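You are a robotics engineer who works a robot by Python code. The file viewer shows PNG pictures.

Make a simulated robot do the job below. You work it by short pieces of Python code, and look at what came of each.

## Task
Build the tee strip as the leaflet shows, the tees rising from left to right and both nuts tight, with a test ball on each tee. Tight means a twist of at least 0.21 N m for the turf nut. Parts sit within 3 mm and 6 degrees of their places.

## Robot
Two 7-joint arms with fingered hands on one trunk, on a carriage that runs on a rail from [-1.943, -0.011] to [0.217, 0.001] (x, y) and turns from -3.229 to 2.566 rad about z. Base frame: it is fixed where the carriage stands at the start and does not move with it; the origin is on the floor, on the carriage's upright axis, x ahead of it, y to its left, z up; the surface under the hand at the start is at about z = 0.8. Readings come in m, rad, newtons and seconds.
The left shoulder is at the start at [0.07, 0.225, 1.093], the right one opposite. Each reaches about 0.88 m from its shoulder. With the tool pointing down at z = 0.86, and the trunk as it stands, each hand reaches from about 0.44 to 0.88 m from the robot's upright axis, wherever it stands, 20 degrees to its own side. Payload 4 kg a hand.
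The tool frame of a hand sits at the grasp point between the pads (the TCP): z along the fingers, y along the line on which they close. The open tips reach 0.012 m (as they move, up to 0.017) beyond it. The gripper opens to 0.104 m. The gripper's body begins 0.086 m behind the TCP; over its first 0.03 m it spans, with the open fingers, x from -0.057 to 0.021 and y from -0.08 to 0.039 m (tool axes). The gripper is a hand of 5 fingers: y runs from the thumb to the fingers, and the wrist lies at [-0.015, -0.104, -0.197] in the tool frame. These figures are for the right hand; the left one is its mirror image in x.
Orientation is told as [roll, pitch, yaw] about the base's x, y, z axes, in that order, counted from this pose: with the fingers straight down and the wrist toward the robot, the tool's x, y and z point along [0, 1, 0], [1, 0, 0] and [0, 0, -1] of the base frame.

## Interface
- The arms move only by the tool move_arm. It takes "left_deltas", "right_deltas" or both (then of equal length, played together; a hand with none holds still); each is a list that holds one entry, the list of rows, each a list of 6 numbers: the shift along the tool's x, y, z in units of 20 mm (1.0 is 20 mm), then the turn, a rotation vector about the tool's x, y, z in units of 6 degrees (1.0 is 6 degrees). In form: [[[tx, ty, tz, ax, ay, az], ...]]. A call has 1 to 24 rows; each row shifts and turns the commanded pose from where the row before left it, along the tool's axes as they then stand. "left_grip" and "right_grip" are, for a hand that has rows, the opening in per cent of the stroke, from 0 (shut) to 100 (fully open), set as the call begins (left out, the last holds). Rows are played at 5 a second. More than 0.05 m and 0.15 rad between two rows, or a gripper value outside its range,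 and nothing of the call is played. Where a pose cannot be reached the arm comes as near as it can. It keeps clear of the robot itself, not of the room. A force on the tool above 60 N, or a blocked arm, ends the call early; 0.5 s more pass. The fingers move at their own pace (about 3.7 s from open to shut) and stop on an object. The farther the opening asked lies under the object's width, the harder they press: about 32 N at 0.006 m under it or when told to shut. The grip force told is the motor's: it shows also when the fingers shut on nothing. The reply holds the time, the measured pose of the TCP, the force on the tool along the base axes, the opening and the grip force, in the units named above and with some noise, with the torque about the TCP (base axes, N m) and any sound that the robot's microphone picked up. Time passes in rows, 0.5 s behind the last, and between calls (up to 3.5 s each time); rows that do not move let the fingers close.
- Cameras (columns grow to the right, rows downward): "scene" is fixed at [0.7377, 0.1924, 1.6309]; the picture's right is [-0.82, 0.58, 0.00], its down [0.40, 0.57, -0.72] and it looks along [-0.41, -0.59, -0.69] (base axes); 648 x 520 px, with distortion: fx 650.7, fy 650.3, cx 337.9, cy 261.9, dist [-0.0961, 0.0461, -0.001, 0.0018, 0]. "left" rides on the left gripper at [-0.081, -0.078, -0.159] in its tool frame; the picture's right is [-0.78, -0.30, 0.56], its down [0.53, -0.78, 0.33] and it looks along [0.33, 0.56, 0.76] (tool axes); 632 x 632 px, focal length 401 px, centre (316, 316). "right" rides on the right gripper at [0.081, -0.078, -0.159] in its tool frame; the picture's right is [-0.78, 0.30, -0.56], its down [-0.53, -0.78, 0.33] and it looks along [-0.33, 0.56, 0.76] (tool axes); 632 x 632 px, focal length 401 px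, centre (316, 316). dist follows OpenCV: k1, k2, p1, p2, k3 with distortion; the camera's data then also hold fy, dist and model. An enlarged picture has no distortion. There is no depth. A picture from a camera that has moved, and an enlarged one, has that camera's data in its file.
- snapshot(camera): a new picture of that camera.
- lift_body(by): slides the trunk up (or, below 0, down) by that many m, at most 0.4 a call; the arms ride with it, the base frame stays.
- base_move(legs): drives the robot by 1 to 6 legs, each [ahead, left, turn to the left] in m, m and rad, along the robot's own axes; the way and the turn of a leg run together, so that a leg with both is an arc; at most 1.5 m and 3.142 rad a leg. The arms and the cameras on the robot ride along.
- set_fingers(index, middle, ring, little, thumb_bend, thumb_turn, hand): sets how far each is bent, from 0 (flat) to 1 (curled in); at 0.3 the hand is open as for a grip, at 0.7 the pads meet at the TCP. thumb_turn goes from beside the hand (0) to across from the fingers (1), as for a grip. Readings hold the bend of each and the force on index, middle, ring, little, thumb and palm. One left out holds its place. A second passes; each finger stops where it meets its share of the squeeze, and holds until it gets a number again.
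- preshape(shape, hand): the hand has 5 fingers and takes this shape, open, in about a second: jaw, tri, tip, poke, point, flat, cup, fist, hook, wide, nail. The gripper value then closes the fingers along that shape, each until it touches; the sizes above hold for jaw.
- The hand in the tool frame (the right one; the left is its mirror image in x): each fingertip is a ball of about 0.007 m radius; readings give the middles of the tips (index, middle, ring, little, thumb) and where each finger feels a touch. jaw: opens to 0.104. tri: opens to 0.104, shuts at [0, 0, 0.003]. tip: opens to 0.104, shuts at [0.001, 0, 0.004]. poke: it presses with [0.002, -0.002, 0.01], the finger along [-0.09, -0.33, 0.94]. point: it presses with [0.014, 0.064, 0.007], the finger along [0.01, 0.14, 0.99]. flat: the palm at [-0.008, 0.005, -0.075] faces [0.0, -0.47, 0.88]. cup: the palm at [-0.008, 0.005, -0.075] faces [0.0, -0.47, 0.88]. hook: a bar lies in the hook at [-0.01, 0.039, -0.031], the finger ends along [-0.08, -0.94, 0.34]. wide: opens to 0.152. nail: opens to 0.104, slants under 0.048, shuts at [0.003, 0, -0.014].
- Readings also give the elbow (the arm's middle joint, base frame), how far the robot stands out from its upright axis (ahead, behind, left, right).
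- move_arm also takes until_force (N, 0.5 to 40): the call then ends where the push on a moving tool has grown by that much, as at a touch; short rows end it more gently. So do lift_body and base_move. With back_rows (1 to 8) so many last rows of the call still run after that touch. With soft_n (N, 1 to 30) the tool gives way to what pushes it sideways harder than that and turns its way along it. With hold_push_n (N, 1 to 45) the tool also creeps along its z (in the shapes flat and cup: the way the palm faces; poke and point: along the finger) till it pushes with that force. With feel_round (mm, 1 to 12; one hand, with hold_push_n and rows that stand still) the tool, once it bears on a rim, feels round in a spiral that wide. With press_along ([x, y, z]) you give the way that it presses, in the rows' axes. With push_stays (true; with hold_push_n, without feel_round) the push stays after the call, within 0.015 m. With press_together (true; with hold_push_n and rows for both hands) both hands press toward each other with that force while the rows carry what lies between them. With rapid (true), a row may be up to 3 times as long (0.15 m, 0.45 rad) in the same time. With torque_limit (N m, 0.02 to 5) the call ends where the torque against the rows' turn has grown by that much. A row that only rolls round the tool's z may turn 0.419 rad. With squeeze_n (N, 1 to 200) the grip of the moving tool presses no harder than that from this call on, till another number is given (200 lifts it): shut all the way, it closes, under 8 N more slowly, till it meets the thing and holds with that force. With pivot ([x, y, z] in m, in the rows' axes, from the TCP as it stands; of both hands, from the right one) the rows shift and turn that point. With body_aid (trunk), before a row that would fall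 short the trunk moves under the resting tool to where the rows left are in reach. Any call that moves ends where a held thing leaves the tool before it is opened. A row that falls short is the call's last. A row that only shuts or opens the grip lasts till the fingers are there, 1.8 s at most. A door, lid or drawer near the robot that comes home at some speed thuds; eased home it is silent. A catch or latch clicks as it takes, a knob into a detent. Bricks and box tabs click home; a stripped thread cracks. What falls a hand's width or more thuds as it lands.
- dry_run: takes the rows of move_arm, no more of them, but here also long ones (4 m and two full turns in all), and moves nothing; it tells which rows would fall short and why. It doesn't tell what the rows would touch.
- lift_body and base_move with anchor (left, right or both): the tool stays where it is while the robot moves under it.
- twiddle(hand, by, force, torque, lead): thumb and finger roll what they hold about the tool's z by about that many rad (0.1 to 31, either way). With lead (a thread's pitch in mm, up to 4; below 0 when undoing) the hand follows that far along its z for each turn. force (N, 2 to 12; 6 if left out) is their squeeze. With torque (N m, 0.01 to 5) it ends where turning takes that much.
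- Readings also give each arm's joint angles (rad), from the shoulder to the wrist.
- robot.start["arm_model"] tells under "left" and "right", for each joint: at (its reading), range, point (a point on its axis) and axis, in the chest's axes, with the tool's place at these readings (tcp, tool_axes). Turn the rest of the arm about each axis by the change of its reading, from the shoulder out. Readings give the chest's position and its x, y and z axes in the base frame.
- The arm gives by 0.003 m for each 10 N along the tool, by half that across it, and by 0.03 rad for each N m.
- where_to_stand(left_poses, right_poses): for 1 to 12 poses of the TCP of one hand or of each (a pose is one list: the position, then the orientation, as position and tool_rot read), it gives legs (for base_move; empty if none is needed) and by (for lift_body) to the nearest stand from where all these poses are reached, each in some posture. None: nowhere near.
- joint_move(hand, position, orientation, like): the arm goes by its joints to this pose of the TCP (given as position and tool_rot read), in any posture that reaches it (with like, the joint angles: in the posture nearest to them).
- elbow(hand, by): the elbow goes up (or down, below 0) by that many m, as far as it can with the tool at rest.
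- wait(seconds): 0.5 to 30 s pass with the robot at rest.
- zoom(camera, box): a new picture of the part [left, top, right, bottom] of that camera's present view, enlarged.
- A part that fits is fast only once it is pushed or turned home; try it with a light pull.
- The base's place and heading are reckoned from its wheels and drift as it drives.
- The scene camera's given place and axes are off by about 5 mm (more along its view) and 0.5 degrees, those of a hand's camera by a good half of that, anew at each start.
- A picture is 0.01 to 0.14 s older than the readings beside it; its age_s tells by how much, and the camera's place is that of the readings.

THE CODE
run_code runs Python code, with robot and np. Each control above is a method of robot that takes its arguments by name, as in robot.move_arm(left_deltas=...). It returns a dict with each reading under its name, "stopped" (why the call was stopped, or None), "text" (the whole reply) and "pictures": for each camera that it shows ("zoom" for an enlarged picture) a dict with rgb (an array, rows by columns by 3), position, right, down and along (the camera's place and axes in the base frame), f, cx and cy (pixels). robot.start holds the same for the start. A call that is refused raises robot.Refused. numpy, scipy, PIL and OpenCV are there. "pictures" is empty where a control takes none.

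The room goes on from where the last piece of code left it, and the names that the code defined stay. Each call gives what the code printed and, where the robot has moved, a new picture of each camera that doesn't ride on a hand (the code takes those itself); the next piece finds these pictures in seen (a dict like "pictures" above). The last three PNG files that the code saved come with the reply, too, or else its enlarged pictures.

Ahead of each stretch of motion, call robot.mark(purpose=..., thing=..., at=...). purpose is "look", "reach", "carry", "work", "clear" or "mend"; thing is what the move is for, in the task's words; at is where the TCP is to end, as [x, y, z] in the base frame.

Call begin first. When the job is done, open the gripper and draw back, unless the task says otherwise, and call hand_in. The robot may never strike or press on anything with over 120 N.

Request:
begin()

```text
The code runs in /workdir/runs/start0.
time: 0.0
left_position: [0.625, -0.0223, 1.149]
left_tool_rot: [0.001, -0.001, -0.001]
left_ft_force: [0.3, -1.0, 0.0]
left_ft_torque: [0.02, -0.03, 0.01]
left_width: 0.1035
left_grip_force: 0.0
left_shape: jaw
left_bend: [0.3, 0.3, 0.3, 0.3, 0.3, 0.97]
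left_finger forces: [0.0, 0.0, 0.1, 0.0, 0.0, 0.1]
left_fingertips: [[-0.0061, 0.0582, 0.0034], [0.0119, 0.0583, 0.0038], [0.0278, 0.06, 0.0001], [0.0433, 0.0566, -0.0191], [0.0001, -0.0589, 0.0018]]
left_joint angles: [1.59, -0.08, -0.675, 1.21, 0.541, -1.995, 0.735]
left_elbow: [0.4058, 0.1856, 1.1195]
right_position: [0.3484, -0.3988, 1.0862]
right_tool_rot: [-0.001, 0.0, 0.0]
right_ft_force: [-0.4, 0.7, -0.4]
right_ft_torque: [-0.01, 0.0, 0.01]
right_width: 0.1036
right_grip_force: 0.1
right_shape: jaw
right_bend: [0.3, 0.3, 0.3, 0.3, 0.3, 0.97]
right_finger forces: [0.0, 0.0, 0.0, 0.1, 0.0, 0.1]
right_fingertips: [[0.0058, 0.0572, 0.0032], [-0.011, 0.059, 0.0042], [-0.0278, 0.0594, 0.0003], [-0.0426, 0.0575, -0.0183], [-0.0003, -0.0597, 0.0027]]
right_joint angles: [0.166, 1.367, 0.761, 2.255, 1.602, -1.895, 0.569]
right_elbow: [0.0949, -0.5624, 1.041]
trunk travel left (down, up): [-0.588, 0.352]
robot x, y, heading: [-0.0005, 0.001, 0.0]
stands out: [0.701, 2.163, 0.285, 0.632]
chest position: [-0.0009, -0.0013, 1.0933]
chest axes: [[1.0, 0.0, 0.0], [0.0, 1.0, 0.0], [0.0, 0.0, 1.0]]
at 0 s; pictures: scene
```

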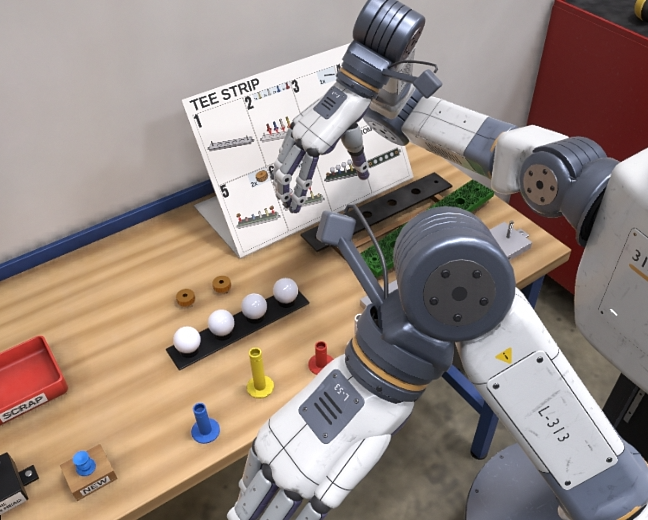

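```python
from PIL import Image
import cv2, json
def save(p,name):
    Image.fromarray(np.asarray(p['rgb']).astype(np.uint8)).save(name)
print(robot.start.keys())
print(robot.start['arm_model'])
for c in ['left','right']:
    r=robot.snapshot(camera=c)
    p=r['pictures'][c]
    print({k:v for k,v in p.items() if k!='rgb'})
    save(p,c+'0.png')
r=robot.zoom(camera='scene',box=[170,40,430,260])
p=r['pictures']['zoom'];print({k:v for k,v in p.items() if k!='rgb'},p['rgb'].shape)
save(p,'z0.png')
```

```text
dict_keys(['stopped', 'text', 'time', 'left_position', 'left_tool_rot', 'left_ft_force', 'left_ft_torque', 'left_width', 'left_grip_force', 'left_shape', 'left_bend', 'left_finger forces', 'left_fingertips', 'left_joint angles', 'left_elbow', 'right_position', 'right_tool_rot', 'right_ft_force', 'right_ft_torque', 'right_width', 'right_grip_force', 'right_shape', 'right_bend', 'right_finger forces', 'right_fingertips', 'right_joint angles', 'right_elbow', 'trunk travel left (down, up)', 'robot x, y, heading', 'stands out', 'chest position', 'chest axes', 'pictures', 'arm_model'])
{'left': {'at': [1.5893, -0.07959, -0.67474, 1.20969, 0.54088, -1.99578, 0.73478], 'range': [[-1.15192, 2.96706], [-0.40143, 2.56563], [-2.56563, 2.56563], [0.03491, 2.51327], [-2.86234, 2.86234], [-2.00713, 2.00713], [-3.00197, 3.00197]], 'point': [[0.07, 0.155, 0.0], [0.07, 0.225, 0.0], [0.1716, 0.2169, 0.0019], [0.4076, 0.1855, 0.0219], [0.4566, 0.1258, 0.092], [0.5202, -0.007, 0.2522], [0.5533, -0.007, 0.2083]], 'axis': [[0.0, -1.0, 0.0], [-0.0184, 0.0, 0.9998], [-0.9967, 0.0796, -0.0184], [-0.0506, -0.7783, -0.6258], [-0.2922, 0.6107, -0.736], [-0.5352, -0.7422, -0.4034], [-0.6016, -0.0003, 0.7988]], 'slides': [False, False, False, False, False, False, False], 'tcp': [0.6246, -0.022, 0.0549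], 'tool_axes': [[-0.0005, 1.0, 0.0001], [1.0, 0.0005, -0.0002], [-0.0002, 0.0001, -1.0]]}, 'right': {'at': [0.16581, 1.36624, 0.76166, 2.25549, 1.60151, -1.89578, 0.56968], 'range': [[-1.15192, 2.96706], [-0.40143, 2.56563], [-2.56563, 2.56563], [0.03491, 2.51327], [-2.86234, 2.86234], [-2.00713, 2.00713], [-3.00197, 3.00197]], 'point': [[0.07, -0.155, 0.0], [0.07, -0.225, 0.0], [0.0734, -0.3249, -0.0204], [0.0934, -0.5607, -0.0524], [0.1472, -0.5254, 0.0298], [0.244, -0.4143, 0.1898], [0.2771, -0.4142, 0.1459]], 'axis': [[0.0, -1.0, 0.0], [-0.9863, 0.0, -0.1651], [0.0335, -0.9791, -0.2004], [-0.7977, -0.147, 0.5849], [0.4452, 0.5107, 0.7355], [0.4311, -0.8422, 0.3238], [0.6016, 0.0009, -0.7988]], 'slides': [False, False, False, False, False, False, False], 'tcp': [0.3484, -0.3991, -0.0075], 'tool_axes': [[-0.0004, 1.0, 0.0008], [1.0, 0.0004, -0.0003], [-0.0003, 0.0008, -1.0]]}}
{'position': array([ 0.5464, -0.1037,  1.307 ]), 'right': array([-0.2954, -0.7765, -0.5566]), 'down': array([-0.7773,  0.5341, -0.3325]), 'along': array([ 0.5554,  0.3344, -0.7614]), 'f': 400.6, 'cx': 316.0, 'cy': 316.0, 'age_s': 0.114}
{'position': array([ 0.2697, -0.3165,  1.2434]), 'right': array([ 0.2966, -0.7763,  0.5561]), 'down': array([-0.777 , -0.5348, -0.332 ]), 'along': array([ 0.5552, -0.3336, -0.7619]), 'f': 400.6, 'cx': 316.0, 'cy': 316.0, 'age_s': 0.118}
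{'position': array([0.7377, 0.1924, 1.6309]), 'right': array([-0.8177,  0.5757,  0.    ]), 'down': array([ 0.4   ,  0.5682, -0.7191]), 'along': array([-0.414 , -0.588 , -0.6949]), 'f': 1510.9, 'cx': 414.5, 'cy': 524.0, 'age_s': 0.108} (520, 648, 3)
at 0 s; pictures: left0.png, right0.png, z0.png
```

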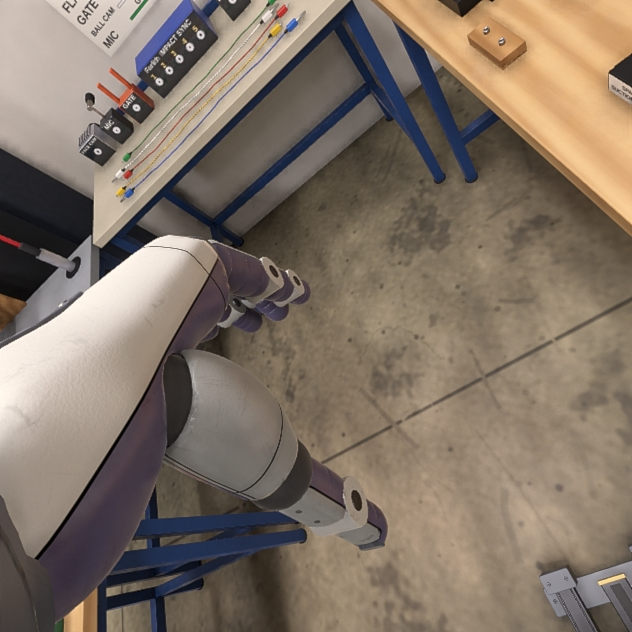

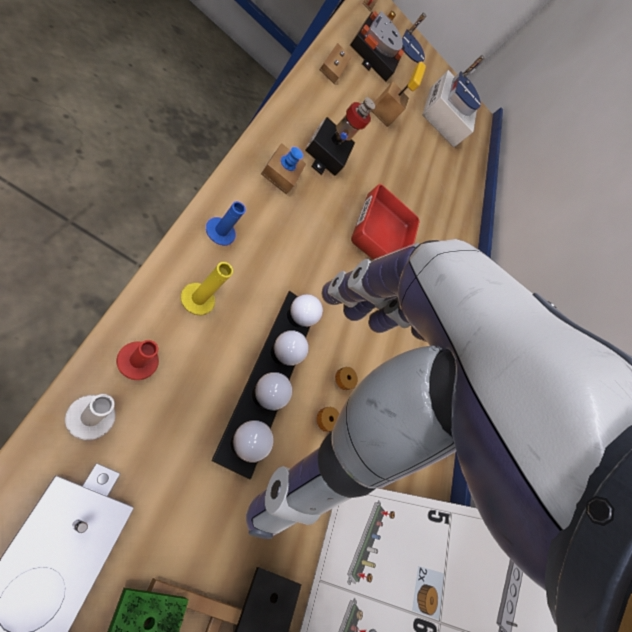

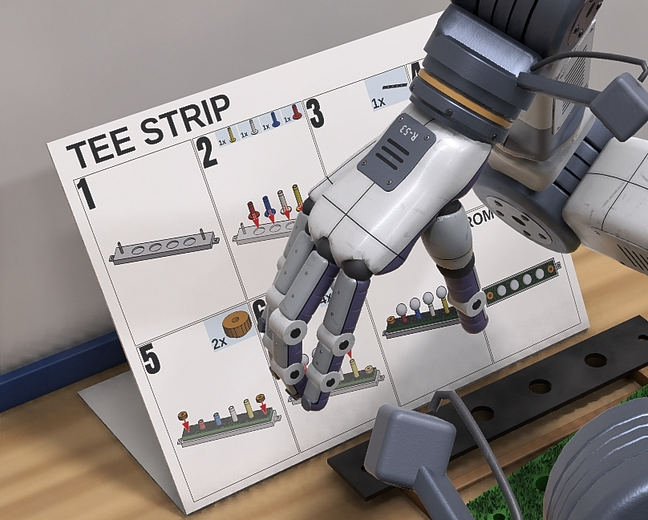

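```python
sc=robot.snapshot(camera='scene')['pictures']['scene']
print({k:v for k,v in sc.items() if k!='rgb'})
def ray(p,u,v):
    if 'dist' in p and p['dist'] is not None:
        K=np.array([[p['f'],0,p['cx']],[0,p.get('fy',p['f']),p['cy']],[0,0,1]],float)
        x,y=cv2.undistortPoints(np.array([[[u,v]]],float),K,np.array(p['dist'],float))[0,0]
    else:
        x=(u-p['cx'])/p['f']; y=(v-p['cy'])/p.get('fy',p['f'])
    d=np.array(p['along'])+x*np.array(p['right'])+y*np.array(p['down'])
    return np.array(p['position'],float),d/np.linalg.norm(d)
def hit(p,u,v,z):
    o,d=ray(p,u,v); return o+d*(z-o[2])/d[2]
def proj(p,X):
    X=np.asarray(X,float); d=X-np.array(p['position'])
    x=d@np.array(p['right']); y=d@np.array(p['down']); z=d@np.array(p['along'])
    x=x/z;y=y/z
    if 'dist' in p and p['dist'] is not None:
        k1,k2,p1,p2,k3=p['dist']; r2=x*x+y*y; s=1+k1*r2+k2*r2*r2+k3*r2**3
        x,y=x*s+2*p1*x*y+p2*(r2+2*x*x), y*s+p1*(r2+2*y*y)+2*p2*x*y
    return np.stack([p['f']*x+p['cx'],p.get('fy',p['f'])*y+p['cy']],-1)
def tri(obs):
    A=np.zeros((3,3));b=np.zeros(3)
    rs=[ray(*o) for o in obs]
    for o,d in rs:
        M=np.eye(3)-np.outer(d,d);A+=M;b+=M@o
    X=np.linalg.solve(A,b)
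    return X,[round(float(np.linalg.norm(np.cross(X-o,d))),4) for o,d in rs]
np.set_printoptions(precision=4,suppress=True)
r0=robot.snapshot(camera='right')['pictures']['right']
for n,a,b in [('ball1',(186,340),(306,310)),('ball4',(285,291),(253,441)),('nut1',(185,296),(346,377)),('nut2',(221,283),(329,418)),('blue top',(199,408),(238,208)),('yellow top',(255,353),(225,270)),('red top',(321,346),(149,348)),('blue base',(205,430),(221,231)),('yellow base',(260,386),(198,298))]:
    print(n,tri([(sc,*a),(r0,*b)]))
for n,a in [('corner',(570,253)),('edge',(140,515)),('leaf',(240,257)),('leaf2',(413,178)),('strip',(305,240)),('strip2',(445,180)),('turf',(370,262)),('turf2',(485,188)),('base2',(515,235))]:
    print(n,hit(sc,*a,0.8))
for i,b in enumerate([[150,260,350,460],[400,150,580,300]]):
    save(robot.zoom(camera='scene',box=b)['pictures']['zoom'],f'z{i}.png')
save(robot.zoom(camera='right',box=[0,330,302,632])['pictures']['zoom'],f'z2.png')
```

```text
{'position': array([0.7377, 0.1924, 1.6309]), 'right': array([-0.8177,  0.5757,  0.    ]), 'down': array([ 0.4   ,  0.5682, -0.7191]), 'along': array([-0.414 , -0.588 , -0.6949]), 'f': 650.7, 'cx': 337.9, 'cy': 261.9, 'fy': 650.3, 'dist': array([-0.0961,  0.0461, -0.001 ,  0.0018,  0.    ]), 'model': 'radial', 'age_s': 0.108}
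ball1 (array([ 0.5626, -0.4753,  0.8372]), [0.0026, 0.0026])
ball4 (array([ 0.3804, -0.4735,  0.8406]), [0.0031, 0.0031])
nut1 (array([ 0.5185, -0.5725,  0.8247]), [0.0009, 0.0009])
nut2 (array([ 0.4538, -0.5643,  0.8257]), [0.0016, 0.0016])
blue top (array([ 0.6084, -0.3319,  0.8657]), [0.0039, 0.0039])
yellow top (array([ 0.5045, -0.3523,  0.8923]), [0.0046, 0.0046])
red top (array([ 0.4058, -0.3322,  0.8574]), [0.0054, 0.0054])
blue base (array([ 0.609 , -0.332 ,  0.8089]), [0.0044, 0.0044])
yellow base (array([ 0.5048, -0.3513,  0.8117]), [0.0044, 0.0044])
corner [-0.1283 -0.2787  0.8   ]
edge [ 0.7382 -0.2655  0.8   ]
leaf [ 0.3839 -0.6261  0.8   ]
leaf2 [-0.0356 -0.6288  0.8   ]
strip [ 0.2594 -0.5959  0.8   ]
strip2 [-0.0869 -0.5844  0.8   ]
turf [ 0.1946 -0.4765  0.8   ]
turf2 [-0.1373 -0.5155  0.8   ]
base2 [-0.0799 -0.3749  0.8   ]
at 0 s; pictures: z0.png, z1.png, z2.png
```

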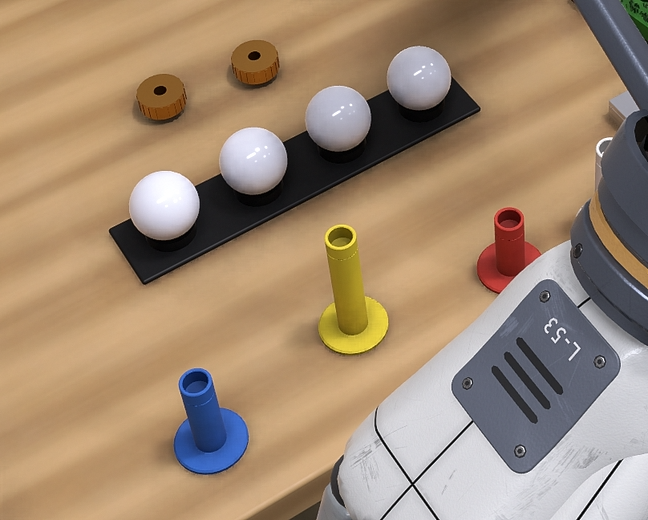

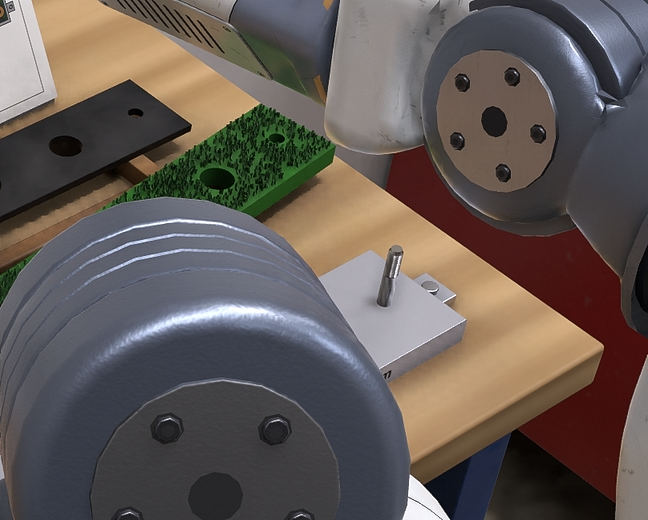

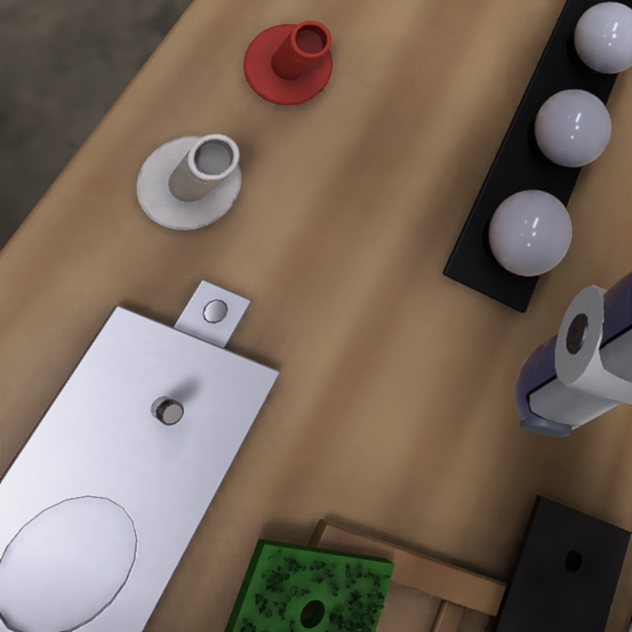

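```python
for i,b in enumerate([[235,70,345,158],[215,160,325,248],[310,115,420,203]]):
    p=robot.zoom(camera='scene',box=b)['pictures']['zoom']
    Image.fromarray(p['rgb']).resize((1296,1040),Image.LANCZOS).save(f'z{i}.png')
```

```text
at 0 s; pictures: z0.png, z1.png, z2.png
```

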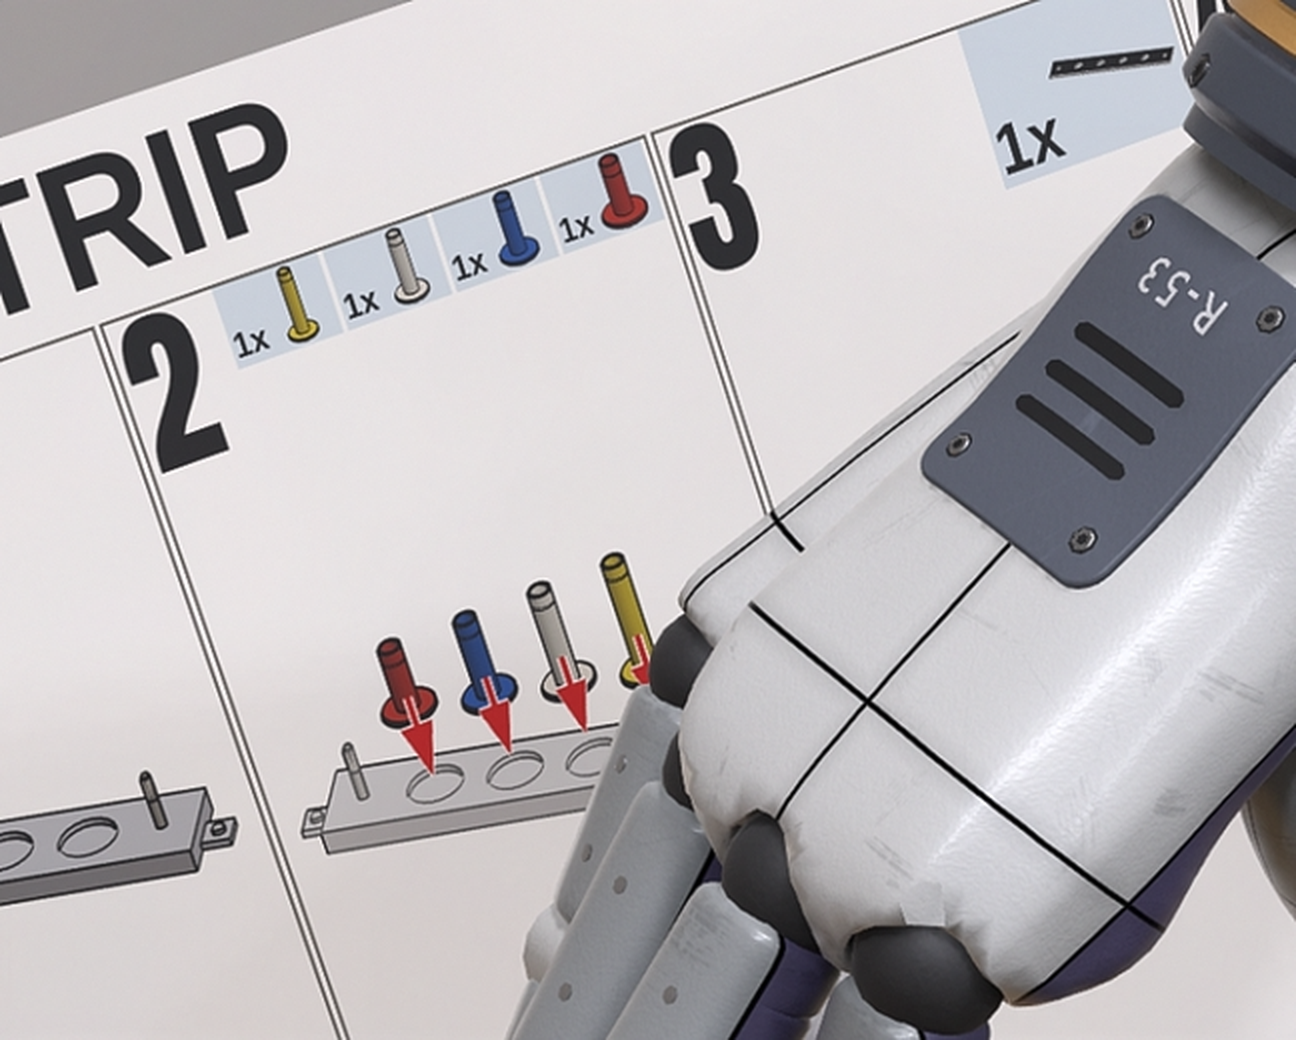

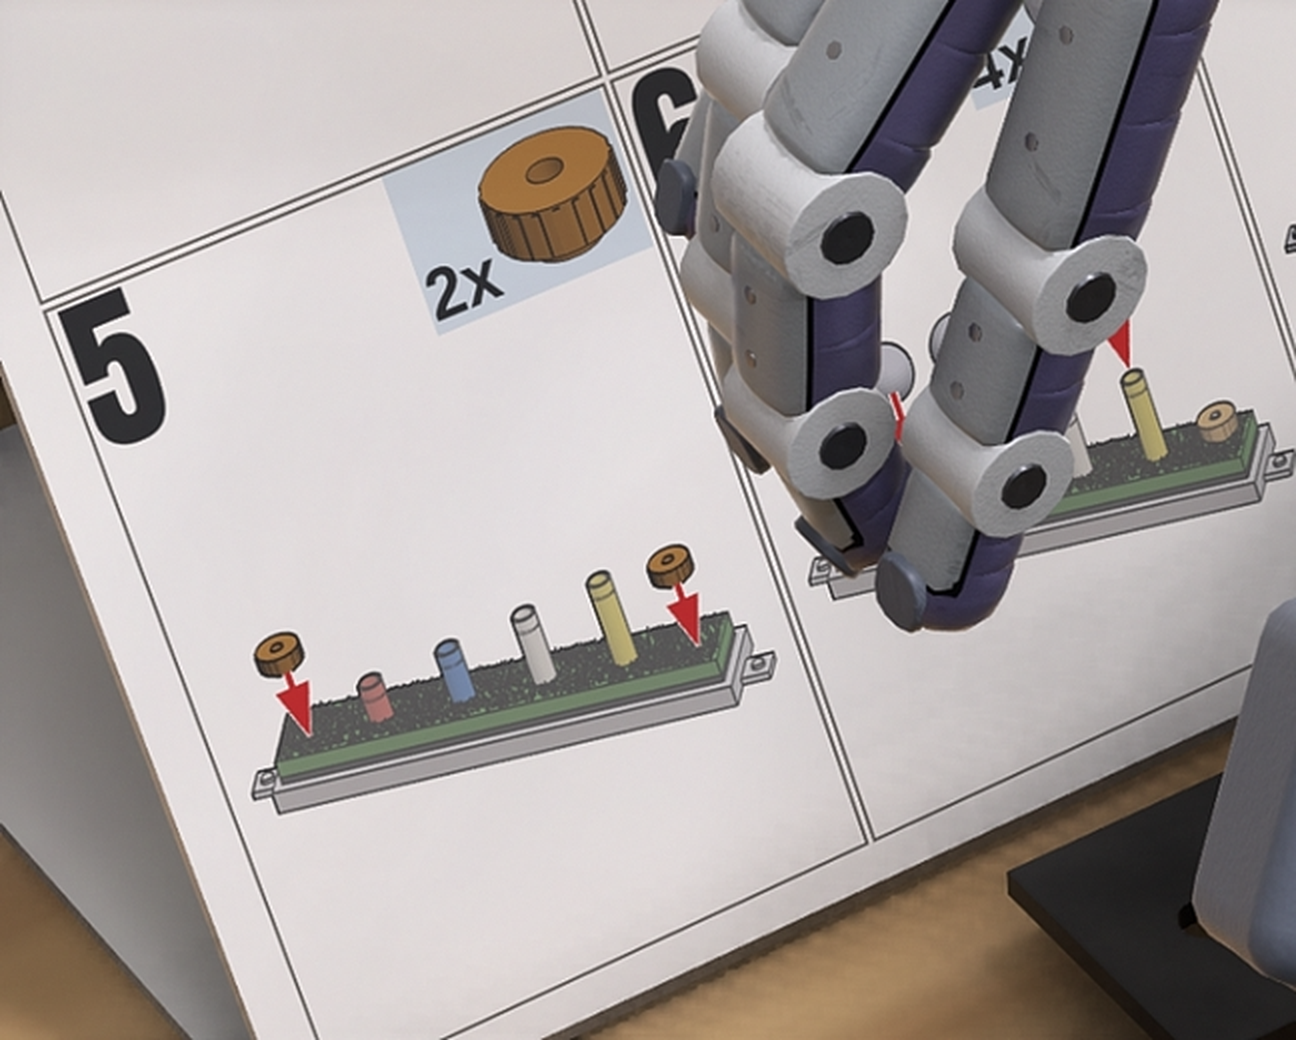

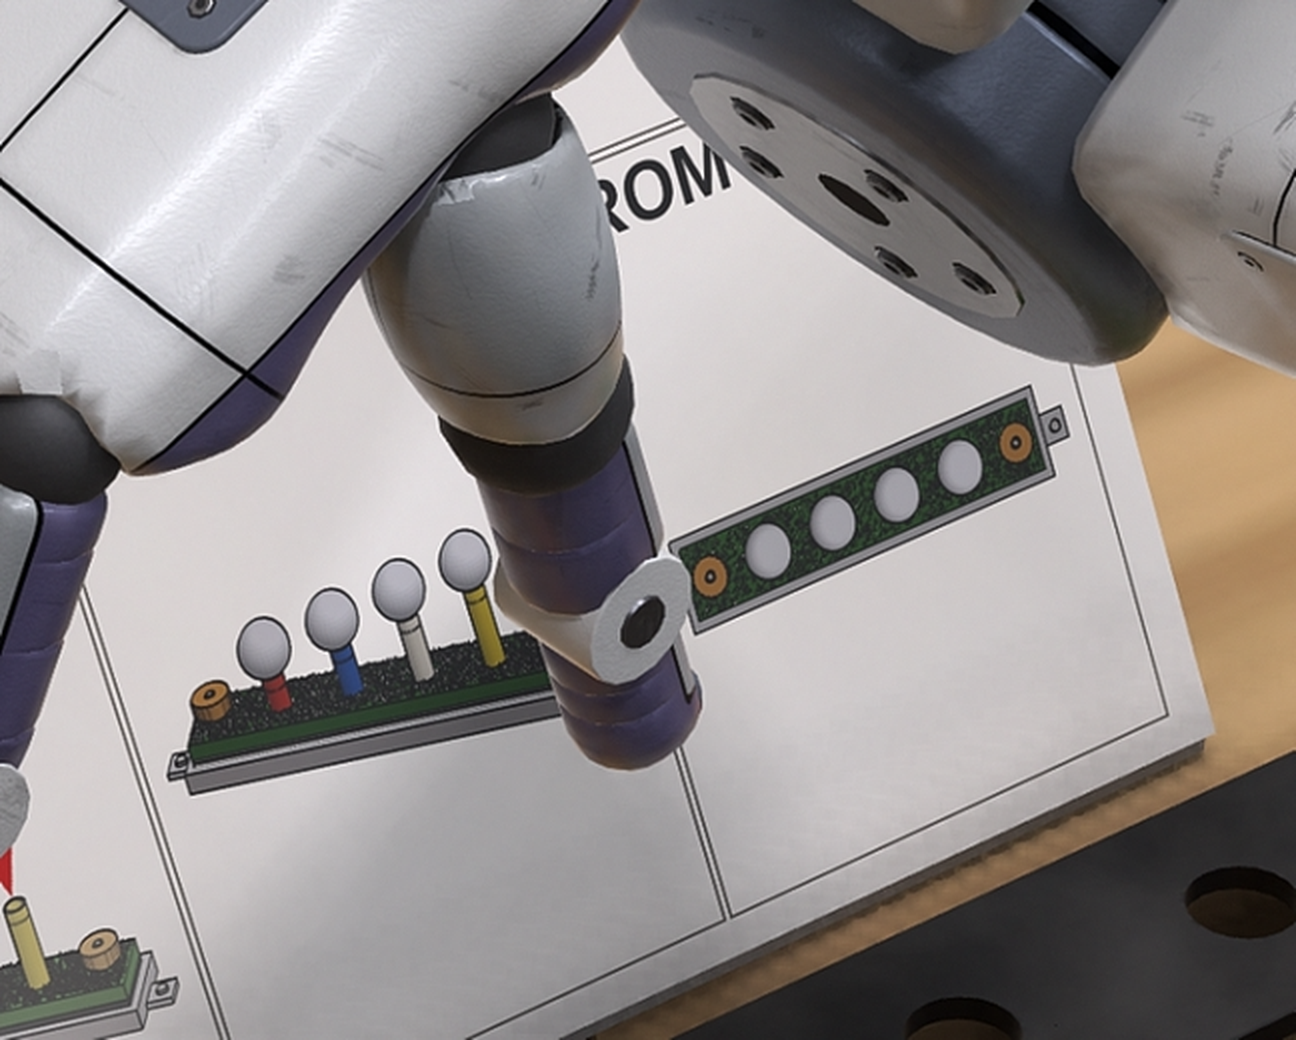

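```python
from scipy.spatial.transform import Rotation as Rot, Slerp
from scipy.optimize import least_squares
R0=np.array([[0,1,0],[1,0,0],[0,0,-1]],float).T
def Rtool(rpy): return Rot.from_euler('xyz',rpy).as_matrix()@R0
def rpy_of(R): return Rot.from_matrix(R@R0.T).as_euler('xyz')
AM=robot.start['arm_model']
def fk(hand,q,pts=False):
    m=AM[hand]; R=np.eye(3); t=np.zeros(3); P=[]
    for i in range(7):
        a=np.array(m['axis'][i]);a=a/np.linalg.norm(a);p=np.array(m['point'][i])
        P.append(R@p+t)
        Ri=Rot.from_rotvec(a*(q[i]-m['at'][i])).as_matrix()
        t=t+R@(p-Ri@p); R=R@Ri
    X=R@np.array(m['tcp'])+t; Rt=R@np.array(m['tool_axes']).T
    return (X,Rt,np.array(P)) if pts else (X,Rt)
print('cab bottom',hit(sc,573,293,0.0),hit(sc,548,277,0.0),hit(sc,573,293,0.1))
for z in [0.9,1.0,1.1,1.2]: print(z,hit(sc,556,0,z),hit(sc,647,37,z))
print('left edge',[hit(sc,527,122,z) for z in (0.3,0.5,0.7)])
print('wall strip',hit(sc,0,280,0.8),hit(sc,205,197,0.8))
def P(x,y,z,yaw): return [x,y,z,0,0,yaw]
H=-np.pi/2
poses=[P(0.609,-0.332,0.85,-0.7),P(0.33,-0.32,0.85,-0.9),P(0.17,-0.37,0.86,-1.2),P(-0.01,-0.37,0.9,H),P(0.09,-0.58,0.83,H),P(0.08,-0.37,0.83,H),P(0.08,-0.37,0.95,H),P(0.52,-0.57,0.82,-0.9),P(-0.06,-0.37,0.86,H),P(0.22,-0.37,0.86,H)]
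print(robot.where_to_stand(left_poses=poses))
print(robot.where_to_stand(right_poses=poses))
save(robot.zoom(camera='scene',box=[400,0,648,320])['pictures']['zoom'],'z0.png')
```

```text
cab bottom [-0.8113 -0.5904  0.    ] [-0.7991 -0.6949 -0.    ] [-0.7163 -0.5424  0.1   ]
0.9 [-0.8342 -0.9519  0.9   ] [-0.8485 -0.6538  0.9   ]
1.0 [-0.6191 -0.7953  1.    ] [-0.6315 -0.538   1.    ]
1.1 [-0.404  -0.6388  1.1   ] [-0.4145 -0.4223  1.1   ]
1.2 [-0.189  -0.4822  1.2   ] [-0.1974 -0.3065  1.2   ]
left edge [array([-1.0928, -1.148 ,  0.3   ]), array([-0.8177, -0.9466,  0.5   ]), array([-0.5427, -0.7452,  0.7   ])]
wall strip [ 0.7769 -0.8278  0.8   ] [ 0.356  -0.8259  0.8   ]
{'stopped': None, 'text': 'legs: [[0.0, 0.0, -1.047]]\nby: 0.0', 'legs': [[0.0, 0.0, -1.047]], 'by': 0.0, 'pictures': {}}
{'stopped': None, 'text': 'legs: [[0.0696, 0.0004, 0.0]]\nby: -0.3', 'legs': [[0.0696, 0.0004, 0.0]], 'by': -0.3, 'pictures': {}}
at 0 s; pictures: scene, z0.png
```

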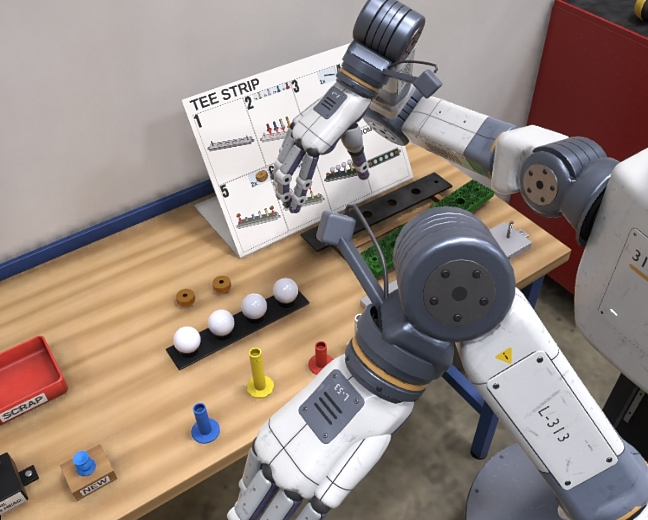

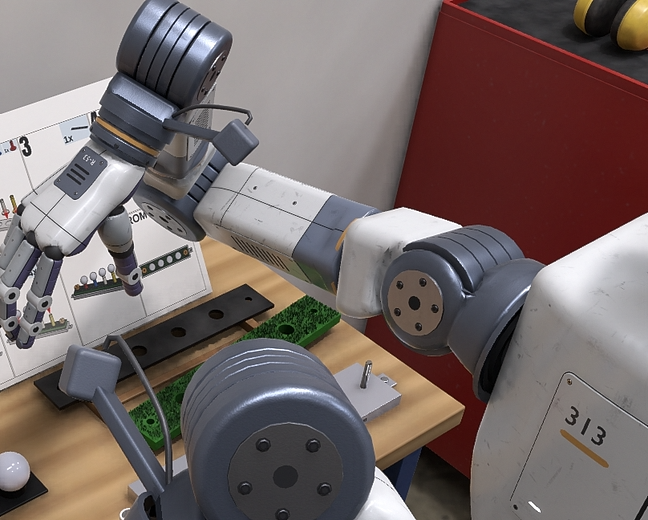

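```python
def rotm(a,t):
    K=np.array([[0,-a[2],a[1]],[a[2],0,-a[0]],[-a[1],a[0],0]]);return np.eye(3)+np.sin(t)*K+(1-np.cos(t))*K@K
for h in AM:
    m=AM[h]; m['A']=[np.array(a)/np.linalg.norm(a) for a in m['axis']]; m['Pn']=[np.array(a) for a in m['point']]
def fk(hand,q,pts=False):
    m=AM[hand]; R=np.eye(3); t=np.zeros(3); Pp=[]
    for i in range(7):
        p=m['Pn'][i]; Pp.append(R@p+t)
        Ri=rotm(m['A'][i],q[i]-m['at'][i])
        t=t+R@(p-Ri@p); R=R@Ri
    X=R@np.array(m['tcp'])+t; Rt=R@np.array(m['tool_axes']).T
    return (X,Rt,np.array(Pp)) if pts else (X,Rt)
def ik(hand,X,R,stand,q0=None,w=0.003):
    x,h,l=stand; C=np.array([x,0,1.0933+l]); Rc=rotm([0,0,1],h)
    Xc=Rc.T@(np.array(X)-C); Rr=Rc.T@R
    rg=np.array(AM[hand]['range']); mid=rg.mean(1); half=(rg[:,1]-rg[:,0])/2
    if q0 is None: q0=np.array([0.3,0.5,0,1.5,0,-0.5,0.])
    def f(q):
        a,b=fk(hand,q)
        return np.r_[a-Xc,0.15*(b-Rr).ravel(),w*((q-mid)/half)**3]
    s=least_squares(f,np.clip(q0,rg[:,0]+.01,rg[:,1]-.01),bounds=(rg[:,0],rg[:,1]),max_nfev=60)
    q=s.x; a,b,Pp=fk(hand,q,True)
    return q,np.linalg.norm(s.fun[:12]),np.min(np.minimum(q-rg[:,0],rg[:,1]-q)),Pp@Rc.T+C
for hand,st in [('left',(0,-1.047,0.25)),('left',(-0.15,-1.047,0.25)),('left',(-0.15,-1.4,0.25)),('right',(0.15,-0.5,0.3)),('right',(0.2,-1.2,0.33))]:
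    print(hand,st)
    for p in poses:
        q,e,mg,Pp=ik(hand,p[:3],Rtool(p[3:]),st)
        print(np.round(p,2)[[0,1,2,5]],q.round(2),round(e,3),round(mg,2),Pp[3].round(2))
```

```text
left (0, -1.047, 0.25)
[ 0.61 -0.33  0.85 -0.7 ] [ 0.34  0.62 -0.47  1.43  0.26 -1.    0.77] 0.0 1.0 [0.45 0.05 1.08]
[ 0.33 -0.32  0.85 -0.9 ] [ 0.07  0.41 -0.72  1.92 -0.17 -1.31  0.98] 0.0 0.59 [0.36 0.08 1.03]
[ 0.17 -0.37  0.86 -1.2 ] [ 0.24  0.21 -1.08  1.82 -0.21 -1.38  0.97] 0.0 0.61 [ 0.32 -0.    1.02]
[-0.01 -0.37  0.9  -1.57] [ 0.39 -0.06 -1.4   1.72 -0.14 -1.45  0.93] 0.0 0.34 [ 0.26 -0.08  1.03]
[ 0.09 -0.58  0.83 -1.57] [ 0.84 -0.27 -1.45  0.76  0.37 -0.78  0.83] 0.0 0.13 [ 0.26 -0.21  1.13]
[ 0.08 -0.37  0.83 -1.57] [ 0.29  0.14 -1.24  1.69 -0.13 -1.18  0.8 ] 0.0 0.54 [ 0.3  -0.02  1.02]
[ 0.08 -0.37  0.95 -1.57] [ 0.68  0.17 -1.45  1.98  0.15 -1.51  1.05] 0.0 0.49 [ 0.37 -0.11  1.08]
[ 0.52 -0.57  0.82 -0.9 ] [ 1.02 -0.03 -1.06  0.14  0.57 -0.5   0.62] 0.005 0.11 [ 0.35 -0.22  1.17]
[-0.06 -0.37  0.86 -1.57] [ 0.31 -0.18 -1.44  1.51 -0.24 -1.35  0.98] 0.0 0.23 [ 0.21 -0.08  1.03]
[ 0.22 -0.37  0.86 -1.57] [ 0.38  0.44 -1.1   1.86  0.16 -1.1   0.67] 0.0 0.65 [0.4  0.01 1.05]
left (-0.15, -1.047, 0.25)
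[ 0.61 -0.33  0.85 -0.7 ] [ 0.68  0.63 -0.55  0.78  0.63 -0.71  0.33] 0.0 0.75 [ 0.34 -0.02  1.14]
[ 0.33 -0.32  0.85 -0.9 ] [ 0.19  0.65 -0.6   1.75  0.17 -1.08  0.86] 0.0 0.76 [0.28 0.09 1.07]
[ 0.17 -0.37  0.86 -1.2 ] [ 0.27  0.46 -0.84  1.83  0.06 -1.18  0.78] 0.0 0.68 [0.25 0.04 1.05]
[-0.01 -0.37  0.9  -1.57] [ 0.48  0.3  -1.27  1.93  0.08 -1.32  0.84] 0.0 0.58 [ 0.23 -0.04  1.05]
[ 0.09 -0.58  0.83 -1.57] [ 0.87  0.   -1.33  0.87  0.56 -0.7   0.55] 0.0 0.41 [ 0.2  -0.19  1.13]
[ 0.08 -0.37  0.83 -1.57] [ 0.29  0.41 -1.01  1.77  0.13 -1.02  0.57] 0.0 0.74 [0.23 0.02 1.04]
[ 0.08 -0.37  0.95 -1.57] [ 0.54  0.5  -1.1   2.06  0.31 -1.32  0.71] 0.0 0.45 [ 0.29 -0.02  1.08]
[ 0.52 -0.57  0.82 -0.9 ] [ 1.03  0.13 -0.62  0.12  0.47 -0.36  0.25] 0.063 0.09 [ 0.26 -0.19  1.18]
[-0.06 -0.37  0.86 -1.57] [ 0.37  0.18 -1.28  1.79 -0.06 -1.26  0.84] 0.0 0.58 [ 0.18 -0.04  1.03]
[ 0.22 -0.37  0.86 -1.57] [ 0.32  0.6  -0.77  1.75  0.5  -0.94  0.25] 0.0 0.77 [0.29 0.05 1.07]
left (-0.15, -1.4, 0.25)
[ 0.61 -0.33  0.85 -0.7 ] [ 0.02  0.87  0.11  1.08  0.67 -0.74  0.37] 0.0 1.04 [ 0.35 -0.01  1.13]
[ 0.33 -0.32  0.85 -0.9 ] [-0.39  0.59  0.08  1.94  0.14 -1.03  0.77] 0.0 0.57 [0.26 0.09 1.08]
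[ 0.17 -0.37  0.86 -1.2 ] [-0.08  0.75 -0.56  2.05  0.02 -1.16  1.05] 0.0 0.46 [0.3  0.01 1.09]
[-0.01 -0.37  0.9  -1.57] [ 0.06  0.46 -0.83  2.15 -0.09 -1.37  0.78] 0.0 0.36 [ 0.22 -0.04  1.03]
[ 0.09 -0.58  0.83 -1.57] [ 0.6   0.44 -0.95  1.32  0.35 -0.87  0.66] 0.0 0.84 [ 0.24 -0.19  1.09]
[ 0.08 -0.37  0.83 -1.57] [-0.03  0.65 -0.71  1.99  0.02 -1.01  0.78] 0.0 0.53 [ 0.28 -0.    1.06]
[ 0.08 -0.37  0.95 -1.57] [ 0.14  0.78 -0.72  2.3   0.21 -1.33  0.83] 0.0 0.21 [ 0.32 -0.04  1.1 ]
[ 0.52 -0.57  0.82 -0.9 ] [ 0.92  0.46  0.02  0.13  0.3  -0.45 -0.02] 0.011 0.1 [ 0.28 -0.26  1.18]
[-0.06 -0.37  0.86 -1.57] [ 0.07  0.34 -0.94  2.   -0.22 -1.31  0.85] 0.0 0.52 [ 0.19 -0.05  1.02]
[ 0.22 -0.37  0.86 -1.57] [-0.11  0.97 -0.48  1.97  0.4  -0.78  0.63] 0.0 0.55 [0.35 0.02 1.14]
right (0.15, -0.5, 0.3)
[ 0.61 -0.33  0.85 -0.7 ] [ 0.53  0.27 -1.07  1.34 -0.02 -1.16  1.25] 0.0 0.67 [ 0.22 -0.38  1.11]
[ 0.33 -0.32  0.85 -0.9 ] [-0.31  0.57 -0.71  2.05 -0.44 -1.26  1.38] 0.0 0.46 [-0.05 -0.35  1.11]
[ 0.17 -0.37  0.86 -1.2 ] [-0.46  1.05 -0.91  2.19 -0.48 -1.36  2.11] 0.0 0.33 [-0.1  -0.45  1.22]
[-0.01 -0.37  0.9  -1.57] [-1.15 -0.39  0.62  2.24  0.15 -0.53  0.49] 0.0 0.0 [-0.09  0.01  1.25]
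[ 0.09 -0.58  0.83 -1.57] [-0.58  0.15  0.59  1.8   0.01 -0.85  0.73] 0.0 0.55 [-0.08 -0.2   1.11]
[ 0.08 -0.37  0.83 -1.57] [-0.94  0.74 -0.39  2.08 -0.59 -1.24  2.16] 0.0 0.21 [-0.18 -0.33  1.23]
[ 0.08 -0.37  0.95 -1.57] [-1.15 -0.27  0.34  2.48 -0.28 -0.85  0.88] 0.0 0.0 [-0.11 -0.02  1.24]
[ 0.52 -0.57  0.82 -0.9 ] [ 0.43  0.53 -0.72  1.17  0.13 -0.85  1.04] 0.0 0.93 [ 0.15 -0.44  1.13]
[-0.06 -0.37  0.86 -1.57] [-1.15 -0.32  0.66  2.03  0.29 -0.37  0.4 ] 0.0 0.0 [-0.11 -0.01  1.25]
[ 0.22 -0.37  0.86 -1.57] [-0.66  0.32 -0.27  2.14 -0.58 -1.39  1.58] 0.0 0.37 [-0.11 -0.23  1.13]
right (0.2, -1.2, 0.33)
[ 0.61 -0.33  0.85 -0.7 ] [ 0.68 -0.4  -1.57  0.65  0.12 -0.75  1.09] 0.003 0.0 [ 0.23 -0.27  1.19]
[ 0.33 -0.32  0.85 -0.9 ] [ 0.07  0.34 -1.11  1.74 -0.3  -1.05  0.97] 0.0 0.74 [-0.06 -0.21  1.1 ]
[ 0.17 -0.37  0.86 -1.2 ] [-0.09  0.69 -0.94  1.96 -0.31 -1.04  1.24] 0.0 0.56 [-0.18 -0.21  1.15]
[-0.01 -0.37  0.9  -1.57] [-0.37  1.16 -0.8   2.15 -0.35 -1.06  1.82] 0.0 0.36 [-0.28 -0.22  1.28]
[ 0.09 -0.58  0.83 -1.57] [ 0.09  0.55 -0.52  1.46 -0.03 -0.88  1.04] 0.0 0.95 [-0.13 -0.25  1.13]
[ 0.08 -0.37  0.83 -1.57] [-0.28  0.73 -0.79  1.9  -0.42 -1.07  1.57] 0.0 0.61 [-0.21 -0.17  1.17]
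[ 0.08 -0.37  0.95 -1.57] [-0.3   0.89 -0.71  2.31 -0.27 -1.34  1.47] 0.0 0.21 [-0.24 -0.19  1.2 ]
[ 0.52 -0.57  0.82 -0.9 ] [ 0.84 -0.34 -1.3   0.13  0.41 -0.34  0.71] 0.023 0.06 [ 0.23 -0.32  1.22]
[-0.06 -0.37  0.86 -1.57] [-0.77  0.22  0.25  1.98  0.12 -0.64  0.36] 0.0 0.38 [-0.14  0.03  1.17]
[ 0.22 -0.37  0.86 -1.57] [-0.18  0.31 -0.76  1.85 -0.52 -1.28  1.28] 0.0 0.66 [-0.09 -0.14  1.1 ]
at 0 s; pictures: none, as the robot has not moved
```

```python
poses=[P(0.609,-0.332,0.84,-1.0),P(0.406,-0.332,0.83,-1.3),P(0.406,-0.332,0.93,-1.3),P(0.33,-0.32,0.85,-1.4),P(0.33,-0.32,0.95,-1.4),P(0.17,-0.37,0.86,H),P(-0.01,-0.37,0.98,H),P(0.09,-0.58,0.83,H),P(0.08,-0.37,0.83,H),P(0.08,-0.37,0.95,H),P(0.52,-0.57,0.82,-1.2),P(-0.06,-0.37,0.86,H),P(0.22,-0.37,0.86,H)]
for hand,st in [('left',(0,-1.4,0.2)),('left',(-0.08,-1.35,0.2))]:
    print(hand,st)
    for p in poses:
        q,e,mg,Pp=ik(hand,p[:3],Rtool(p[3:]),st)
        print(np.round(p,2)[[0,1,2,5]],q.round(2),round(e,3),round(mg,2),Pp[3].round(2))
print('leaflet top-left', [hit(sc,183,99,z) for z in (1.0,1.05,1.1)])
```

```text
left (0, -1.4, 0.2)
[ 0.61 -0.33  0.84 -1.  ] [-0.24  0.59  0.41  1.7   0.54 -1.04  0.16] 0.0 0.82 [0.42 0.05 1.02]
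[ 0.41 -0.33  0.83 -1.3 ] [-0.25  1.12 -0.43  2.09  0.21 -0.87  1.08] 0.0 0.43 [0.53 0.04 1.14]
[ 0.41 -0.33  0.93 -1.3 ] [-0.35  1.35 -0.19  2.31  0.44 -0.98  1.14] 0.0 0.2 [0.56 0.03 1.21]
[ 0.33 -0.32  0.85 -1.4 ] [-0.04  1.14 -0.74  2.25  0.1  -1.01  1.2 ] 0.0 0.26 [0.53 0.01 1.14]
[ 0.33 -0.32  0.95 -1.4 ] [ 0.08  1.31 -0.65  2.48  0.36 -1.16  1.21] 0.0 0.03 [0.56 0.   1.2 ]
[ 0.17 -0.37  0.86 -1.57] [ 0.06  0.54 -0.78  2.2  -0.01 -1.35  0.77] 0.0 0.32 [ 0.4  -0.04  1.  ]
[-0.01 -0.37  0.98 -1.57] [ 0.16 -0.13 -0.96  2.16 -0.41 -1.86  0.59] 0.0 0.15 [ 0.18 -0.11  0.96]
[ 0.09 -0.58  0.83 -1.57] [ 0.8   0.25 -1.27  1.38  0.29 -1.11  1.02] 0.0 0.65 [ 0.34 -0.26  1.06]
[ 0.08 -0.37  0.83 -1.57] [ 0.07  0.3  -0.93  2.04 -0.23 -1.38  0.82] 0.0 0.48 [ 0.32 -0.05  0.97]
[ 0.08 -0.37  0.95 -1.57] [ 0.09  0.11 -0.79  2.29 -0.23 -1.74  0.55] 0.0 0.22 [ 0.26 -0.07  0.96]
[ 0.52 -0.57  0.82 -1.2 ] [ 0.56  0.67 -0.54  1.13  0.57 -0.84  0.41] 0.0 1.07 [ 0.46 -0.15  1.07]
[-0.06 -0.37  0.86 -1.57] [ 0.21 -0.02 -1.17  1.83 -0.35 -1.58  0.96] 0.0 0.38 [ 0.22 -0.11  0.96]
[ 0.22 -0.37  0.86 -1.57] [ 0.04  0.68 -0.69  2.21  0.11 -1.25  0.76] 0.0 0.3 [ 0.44 -0.02  1.02]
left (-0.08, -1.35, 0.2)
[ 0.61 -0.33  0.84 -1.  ] [-0.13  0.97  0.06  1.4   0.84 -0.77  0.25] 0.0 1.03 [0.43 0.05 1.1 ]
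[ 0.41 -0.33  0.83 -1.3 ] [-0.33  0.9  -0.05  1.91  0.54 -0.83  0.48] 0.0 0.6 [0.4  0.09 1.09]
[ 0.41 -0.33  0.93 -1.3 ] [-0.37  0.98  0.17  2.12  0.7  -1.06  0.48] 0.0 0.39 [0.42 0.09 1.11]
[ 0.33 -0.32  0.85 -1.4 ] [-0.32  1.03 -0.25  2.12  0.39 -0.87  0.74] 0.0 0.39 [0.43 0.08 1.12]
[ 0.33 -0.32  0.95 -1.4 ] [ 0.03  1.51 -0.58  2.33  0.52 -0.85  1.12] 0.0 0.19 [0.49 0.04 1.26]
[ 0.17 -0.37  0.86 -1.57] [ 0.07  0.71 -0.67  2.17  0.19 -1.2   0.7 ] 0.0 0.34 [ 0.37 -0.01  1.03]
[-0.01 -0.37  0.98 -1.57] [ 0.2   0.05 -0.86  2.29 -0.21 -1.85  0.56] 0.0 0.15 [ 0.17 -0.1   0.96]
[ 0.09 -0.58  0.83 -1.57] [ 0.77  0.34 -1.18  1.4   0.35 -1.03  0.86] 0.0 0.75 [ 0.3  -0.22  1.06]
[ 0.08 -0.37  0.83 -1.57] [ 0.11  0.5  -0.88  2.09 -0.05 -1.28  0.8 ] 0.0 0.43 [ 0.31 -0.03  0.99]
[ 0.08 -0.37  0.95 -1.57] [ 0.44  0.58 -0.99  2.35  0.19 -1.63  0.94] 0.0 0.17 [ 0.35 -0.11  1.03]
[ 0.52 -0.57  0.82 -1.2 ] [ 0.74  0.61 -0.58  0.76  0.79 -0.72  0.06] 0.0 0.73 [ 0.38 -0.18  1.1 ]
[-0.06 -0.37  0.86 -1.57] [ 0.15  0.12 -1.05  1.98 -0.29 -1.51  0.82] 0.0 0.49 [ 0.19 -0.07  0.96]
[ 0.22 -0.37  0.86 -1.57] [ 0.09  0.88 -0.66  2.15  0.31 -1.07  0.73] 0.0 0.37 [0.41 0.   1.07]
leaflet top-left [array([ 0.3462, -0.8788,  1.    ]), array([ 0.3772, -0.7939,  1.05  ]), array([ 0.4082, -0.709 ,  1.1   ])]
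at 0 s; pictures: none, as the robot has not moved
```

```python
robot.mark(purpose="reach",thing="red tee",at=[0.15,-0.61,1.41])
r=robot.lift_body(by=0.26); print(r['stopped'])
r=robot.base_move(legs=[[0,0,-1.3]]); print(r['text'])
S=r
print(r['pictures'].keys())
L1=robot.snapshot(camera='left')['pictures']['left']; save(L1,'l.png')
R1=robot.snapshot(camera='right')['pictures']['right']; save(R1,'r.png')
```

```text
None
time: 7.5
left_position: [0.1523, -0.6056, 1.4097]
left_tool_rot: [0.002, 0.001, -1.288]
left_ft_force: [-0.8, -0.6, -0.1]
left_ft_torque: [-0.01, -0.01, 0.01]
left_width: 0.1035
left_grip_force: 0.2
left_shape: jaw
left_bend: [0.3, 0.3, 0.3, 0.3, 0.3, 0.97]
left_finger forces: [0.0, 0.0, 0.1, 0.0, 0.0, 0.1]
left_fingertips: [[-0.0061, 0.0582, 0.0034], [0.0119, 0.0583, 0.0038], [0.0278, 0.06, 0.0001], [0.0433, 0.0566, -0.0191], [0.0001, -0.0589, 0.0018]]
left_joint angles: [1.588, -0.08, -0.675, 1.21, 0.539, -1.997, 0.735]
left_elbow: [0.2913, -0.3451, 1.3764]
right_position: [-0.2877, -0.4459, 1.3456]
right_tool_rot: [0.002, -0.001, -1.289]
right_ft_force: [0.4, 0.0, 0.0]
right_ft_torque: [0.0, 0.04, 0.02]
right_width: 0.1036
right_grip_force: 0.2
right_shape: jaw
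right_bend: [0.3, 0.3, 0.3, 0.3, 0.3, 0.97]
right_finger forces: [0.0, 0.0, 0.1, 0.0, 0.1, 0.0]
right_fingertips: [[0.0058, 0.0572, 0.0032], [-0.011, 0.059, 0.0042], [-0.0278, 0.0594, 0.0003], [-0.0426, 0.0575, -0.0183], [-0.0003, -0.0597, 0.0027]]
right_joint angles: [0.162, 1.365, 0.766, 2.257, 1.6, -1.895, 0.569]
right_elbow: [-0.5107, -0.2452, 1.3022]
trunk travel left (down, up): [-0.849, 0.091]
robot x, y, heading: [0.0034, -0.0051, -1.289]
stands out: [0.7, 0.713, 0.455, 2.115]
chest position: [-0.0019, 0.0001, 1.3539]
chest axes: [[0.2789, -0.9603, 0.0003], [0.9603, 0.2789, 0.0007], [-0.0008, 0.0001, 1.0]]
dict_keys([])
at 7 s; pictures: scene, l.png, r.png
```

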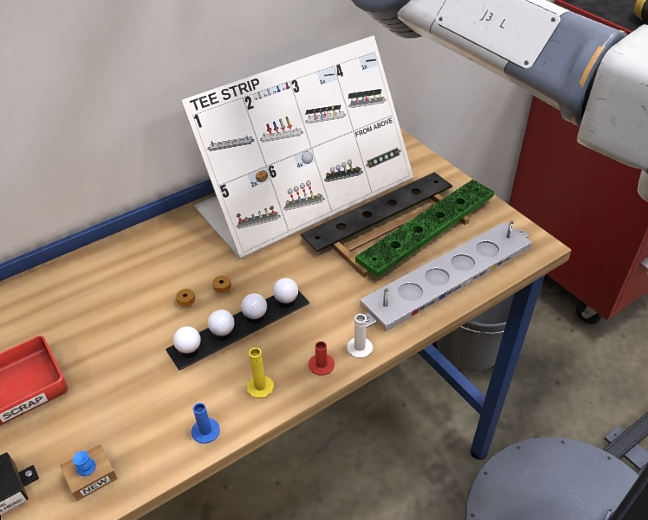

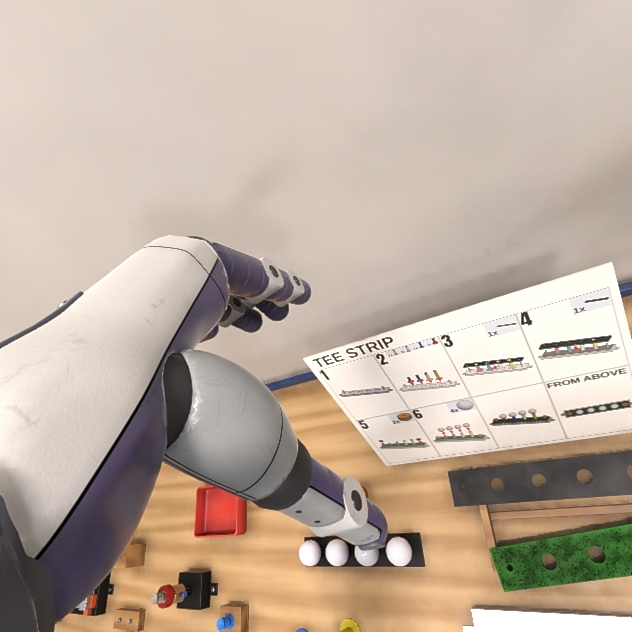

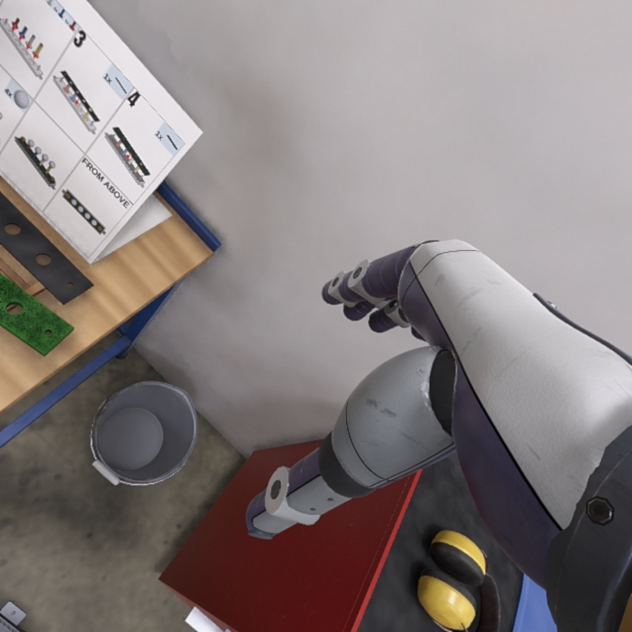

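```python
def zoom(cam,box,name=None,s=2):
    p=robot.zoom(camera=cam,box=[int(round(b)) for b in box])['pictures']['zoom']
    if name:
        h,w=p['rgb'].shape[:2]
        Image.fromarray(p['rgb']).resize((int(w*s),int(h*s)),Image.LANCZOS).save(name)
    return p
sc=robot.snapshot(camera='scene')['pictures']['scene']
zoom('left',[432,270,632,470],'z0.png')
Zb=zoom('scene',[345,195,545,355],'z1.png')
Zs=zoom('scene',[295,140,505,308],'z2.png')
```

```text
at 7 s; pictures: z0.png, z1.png, z2.png
```

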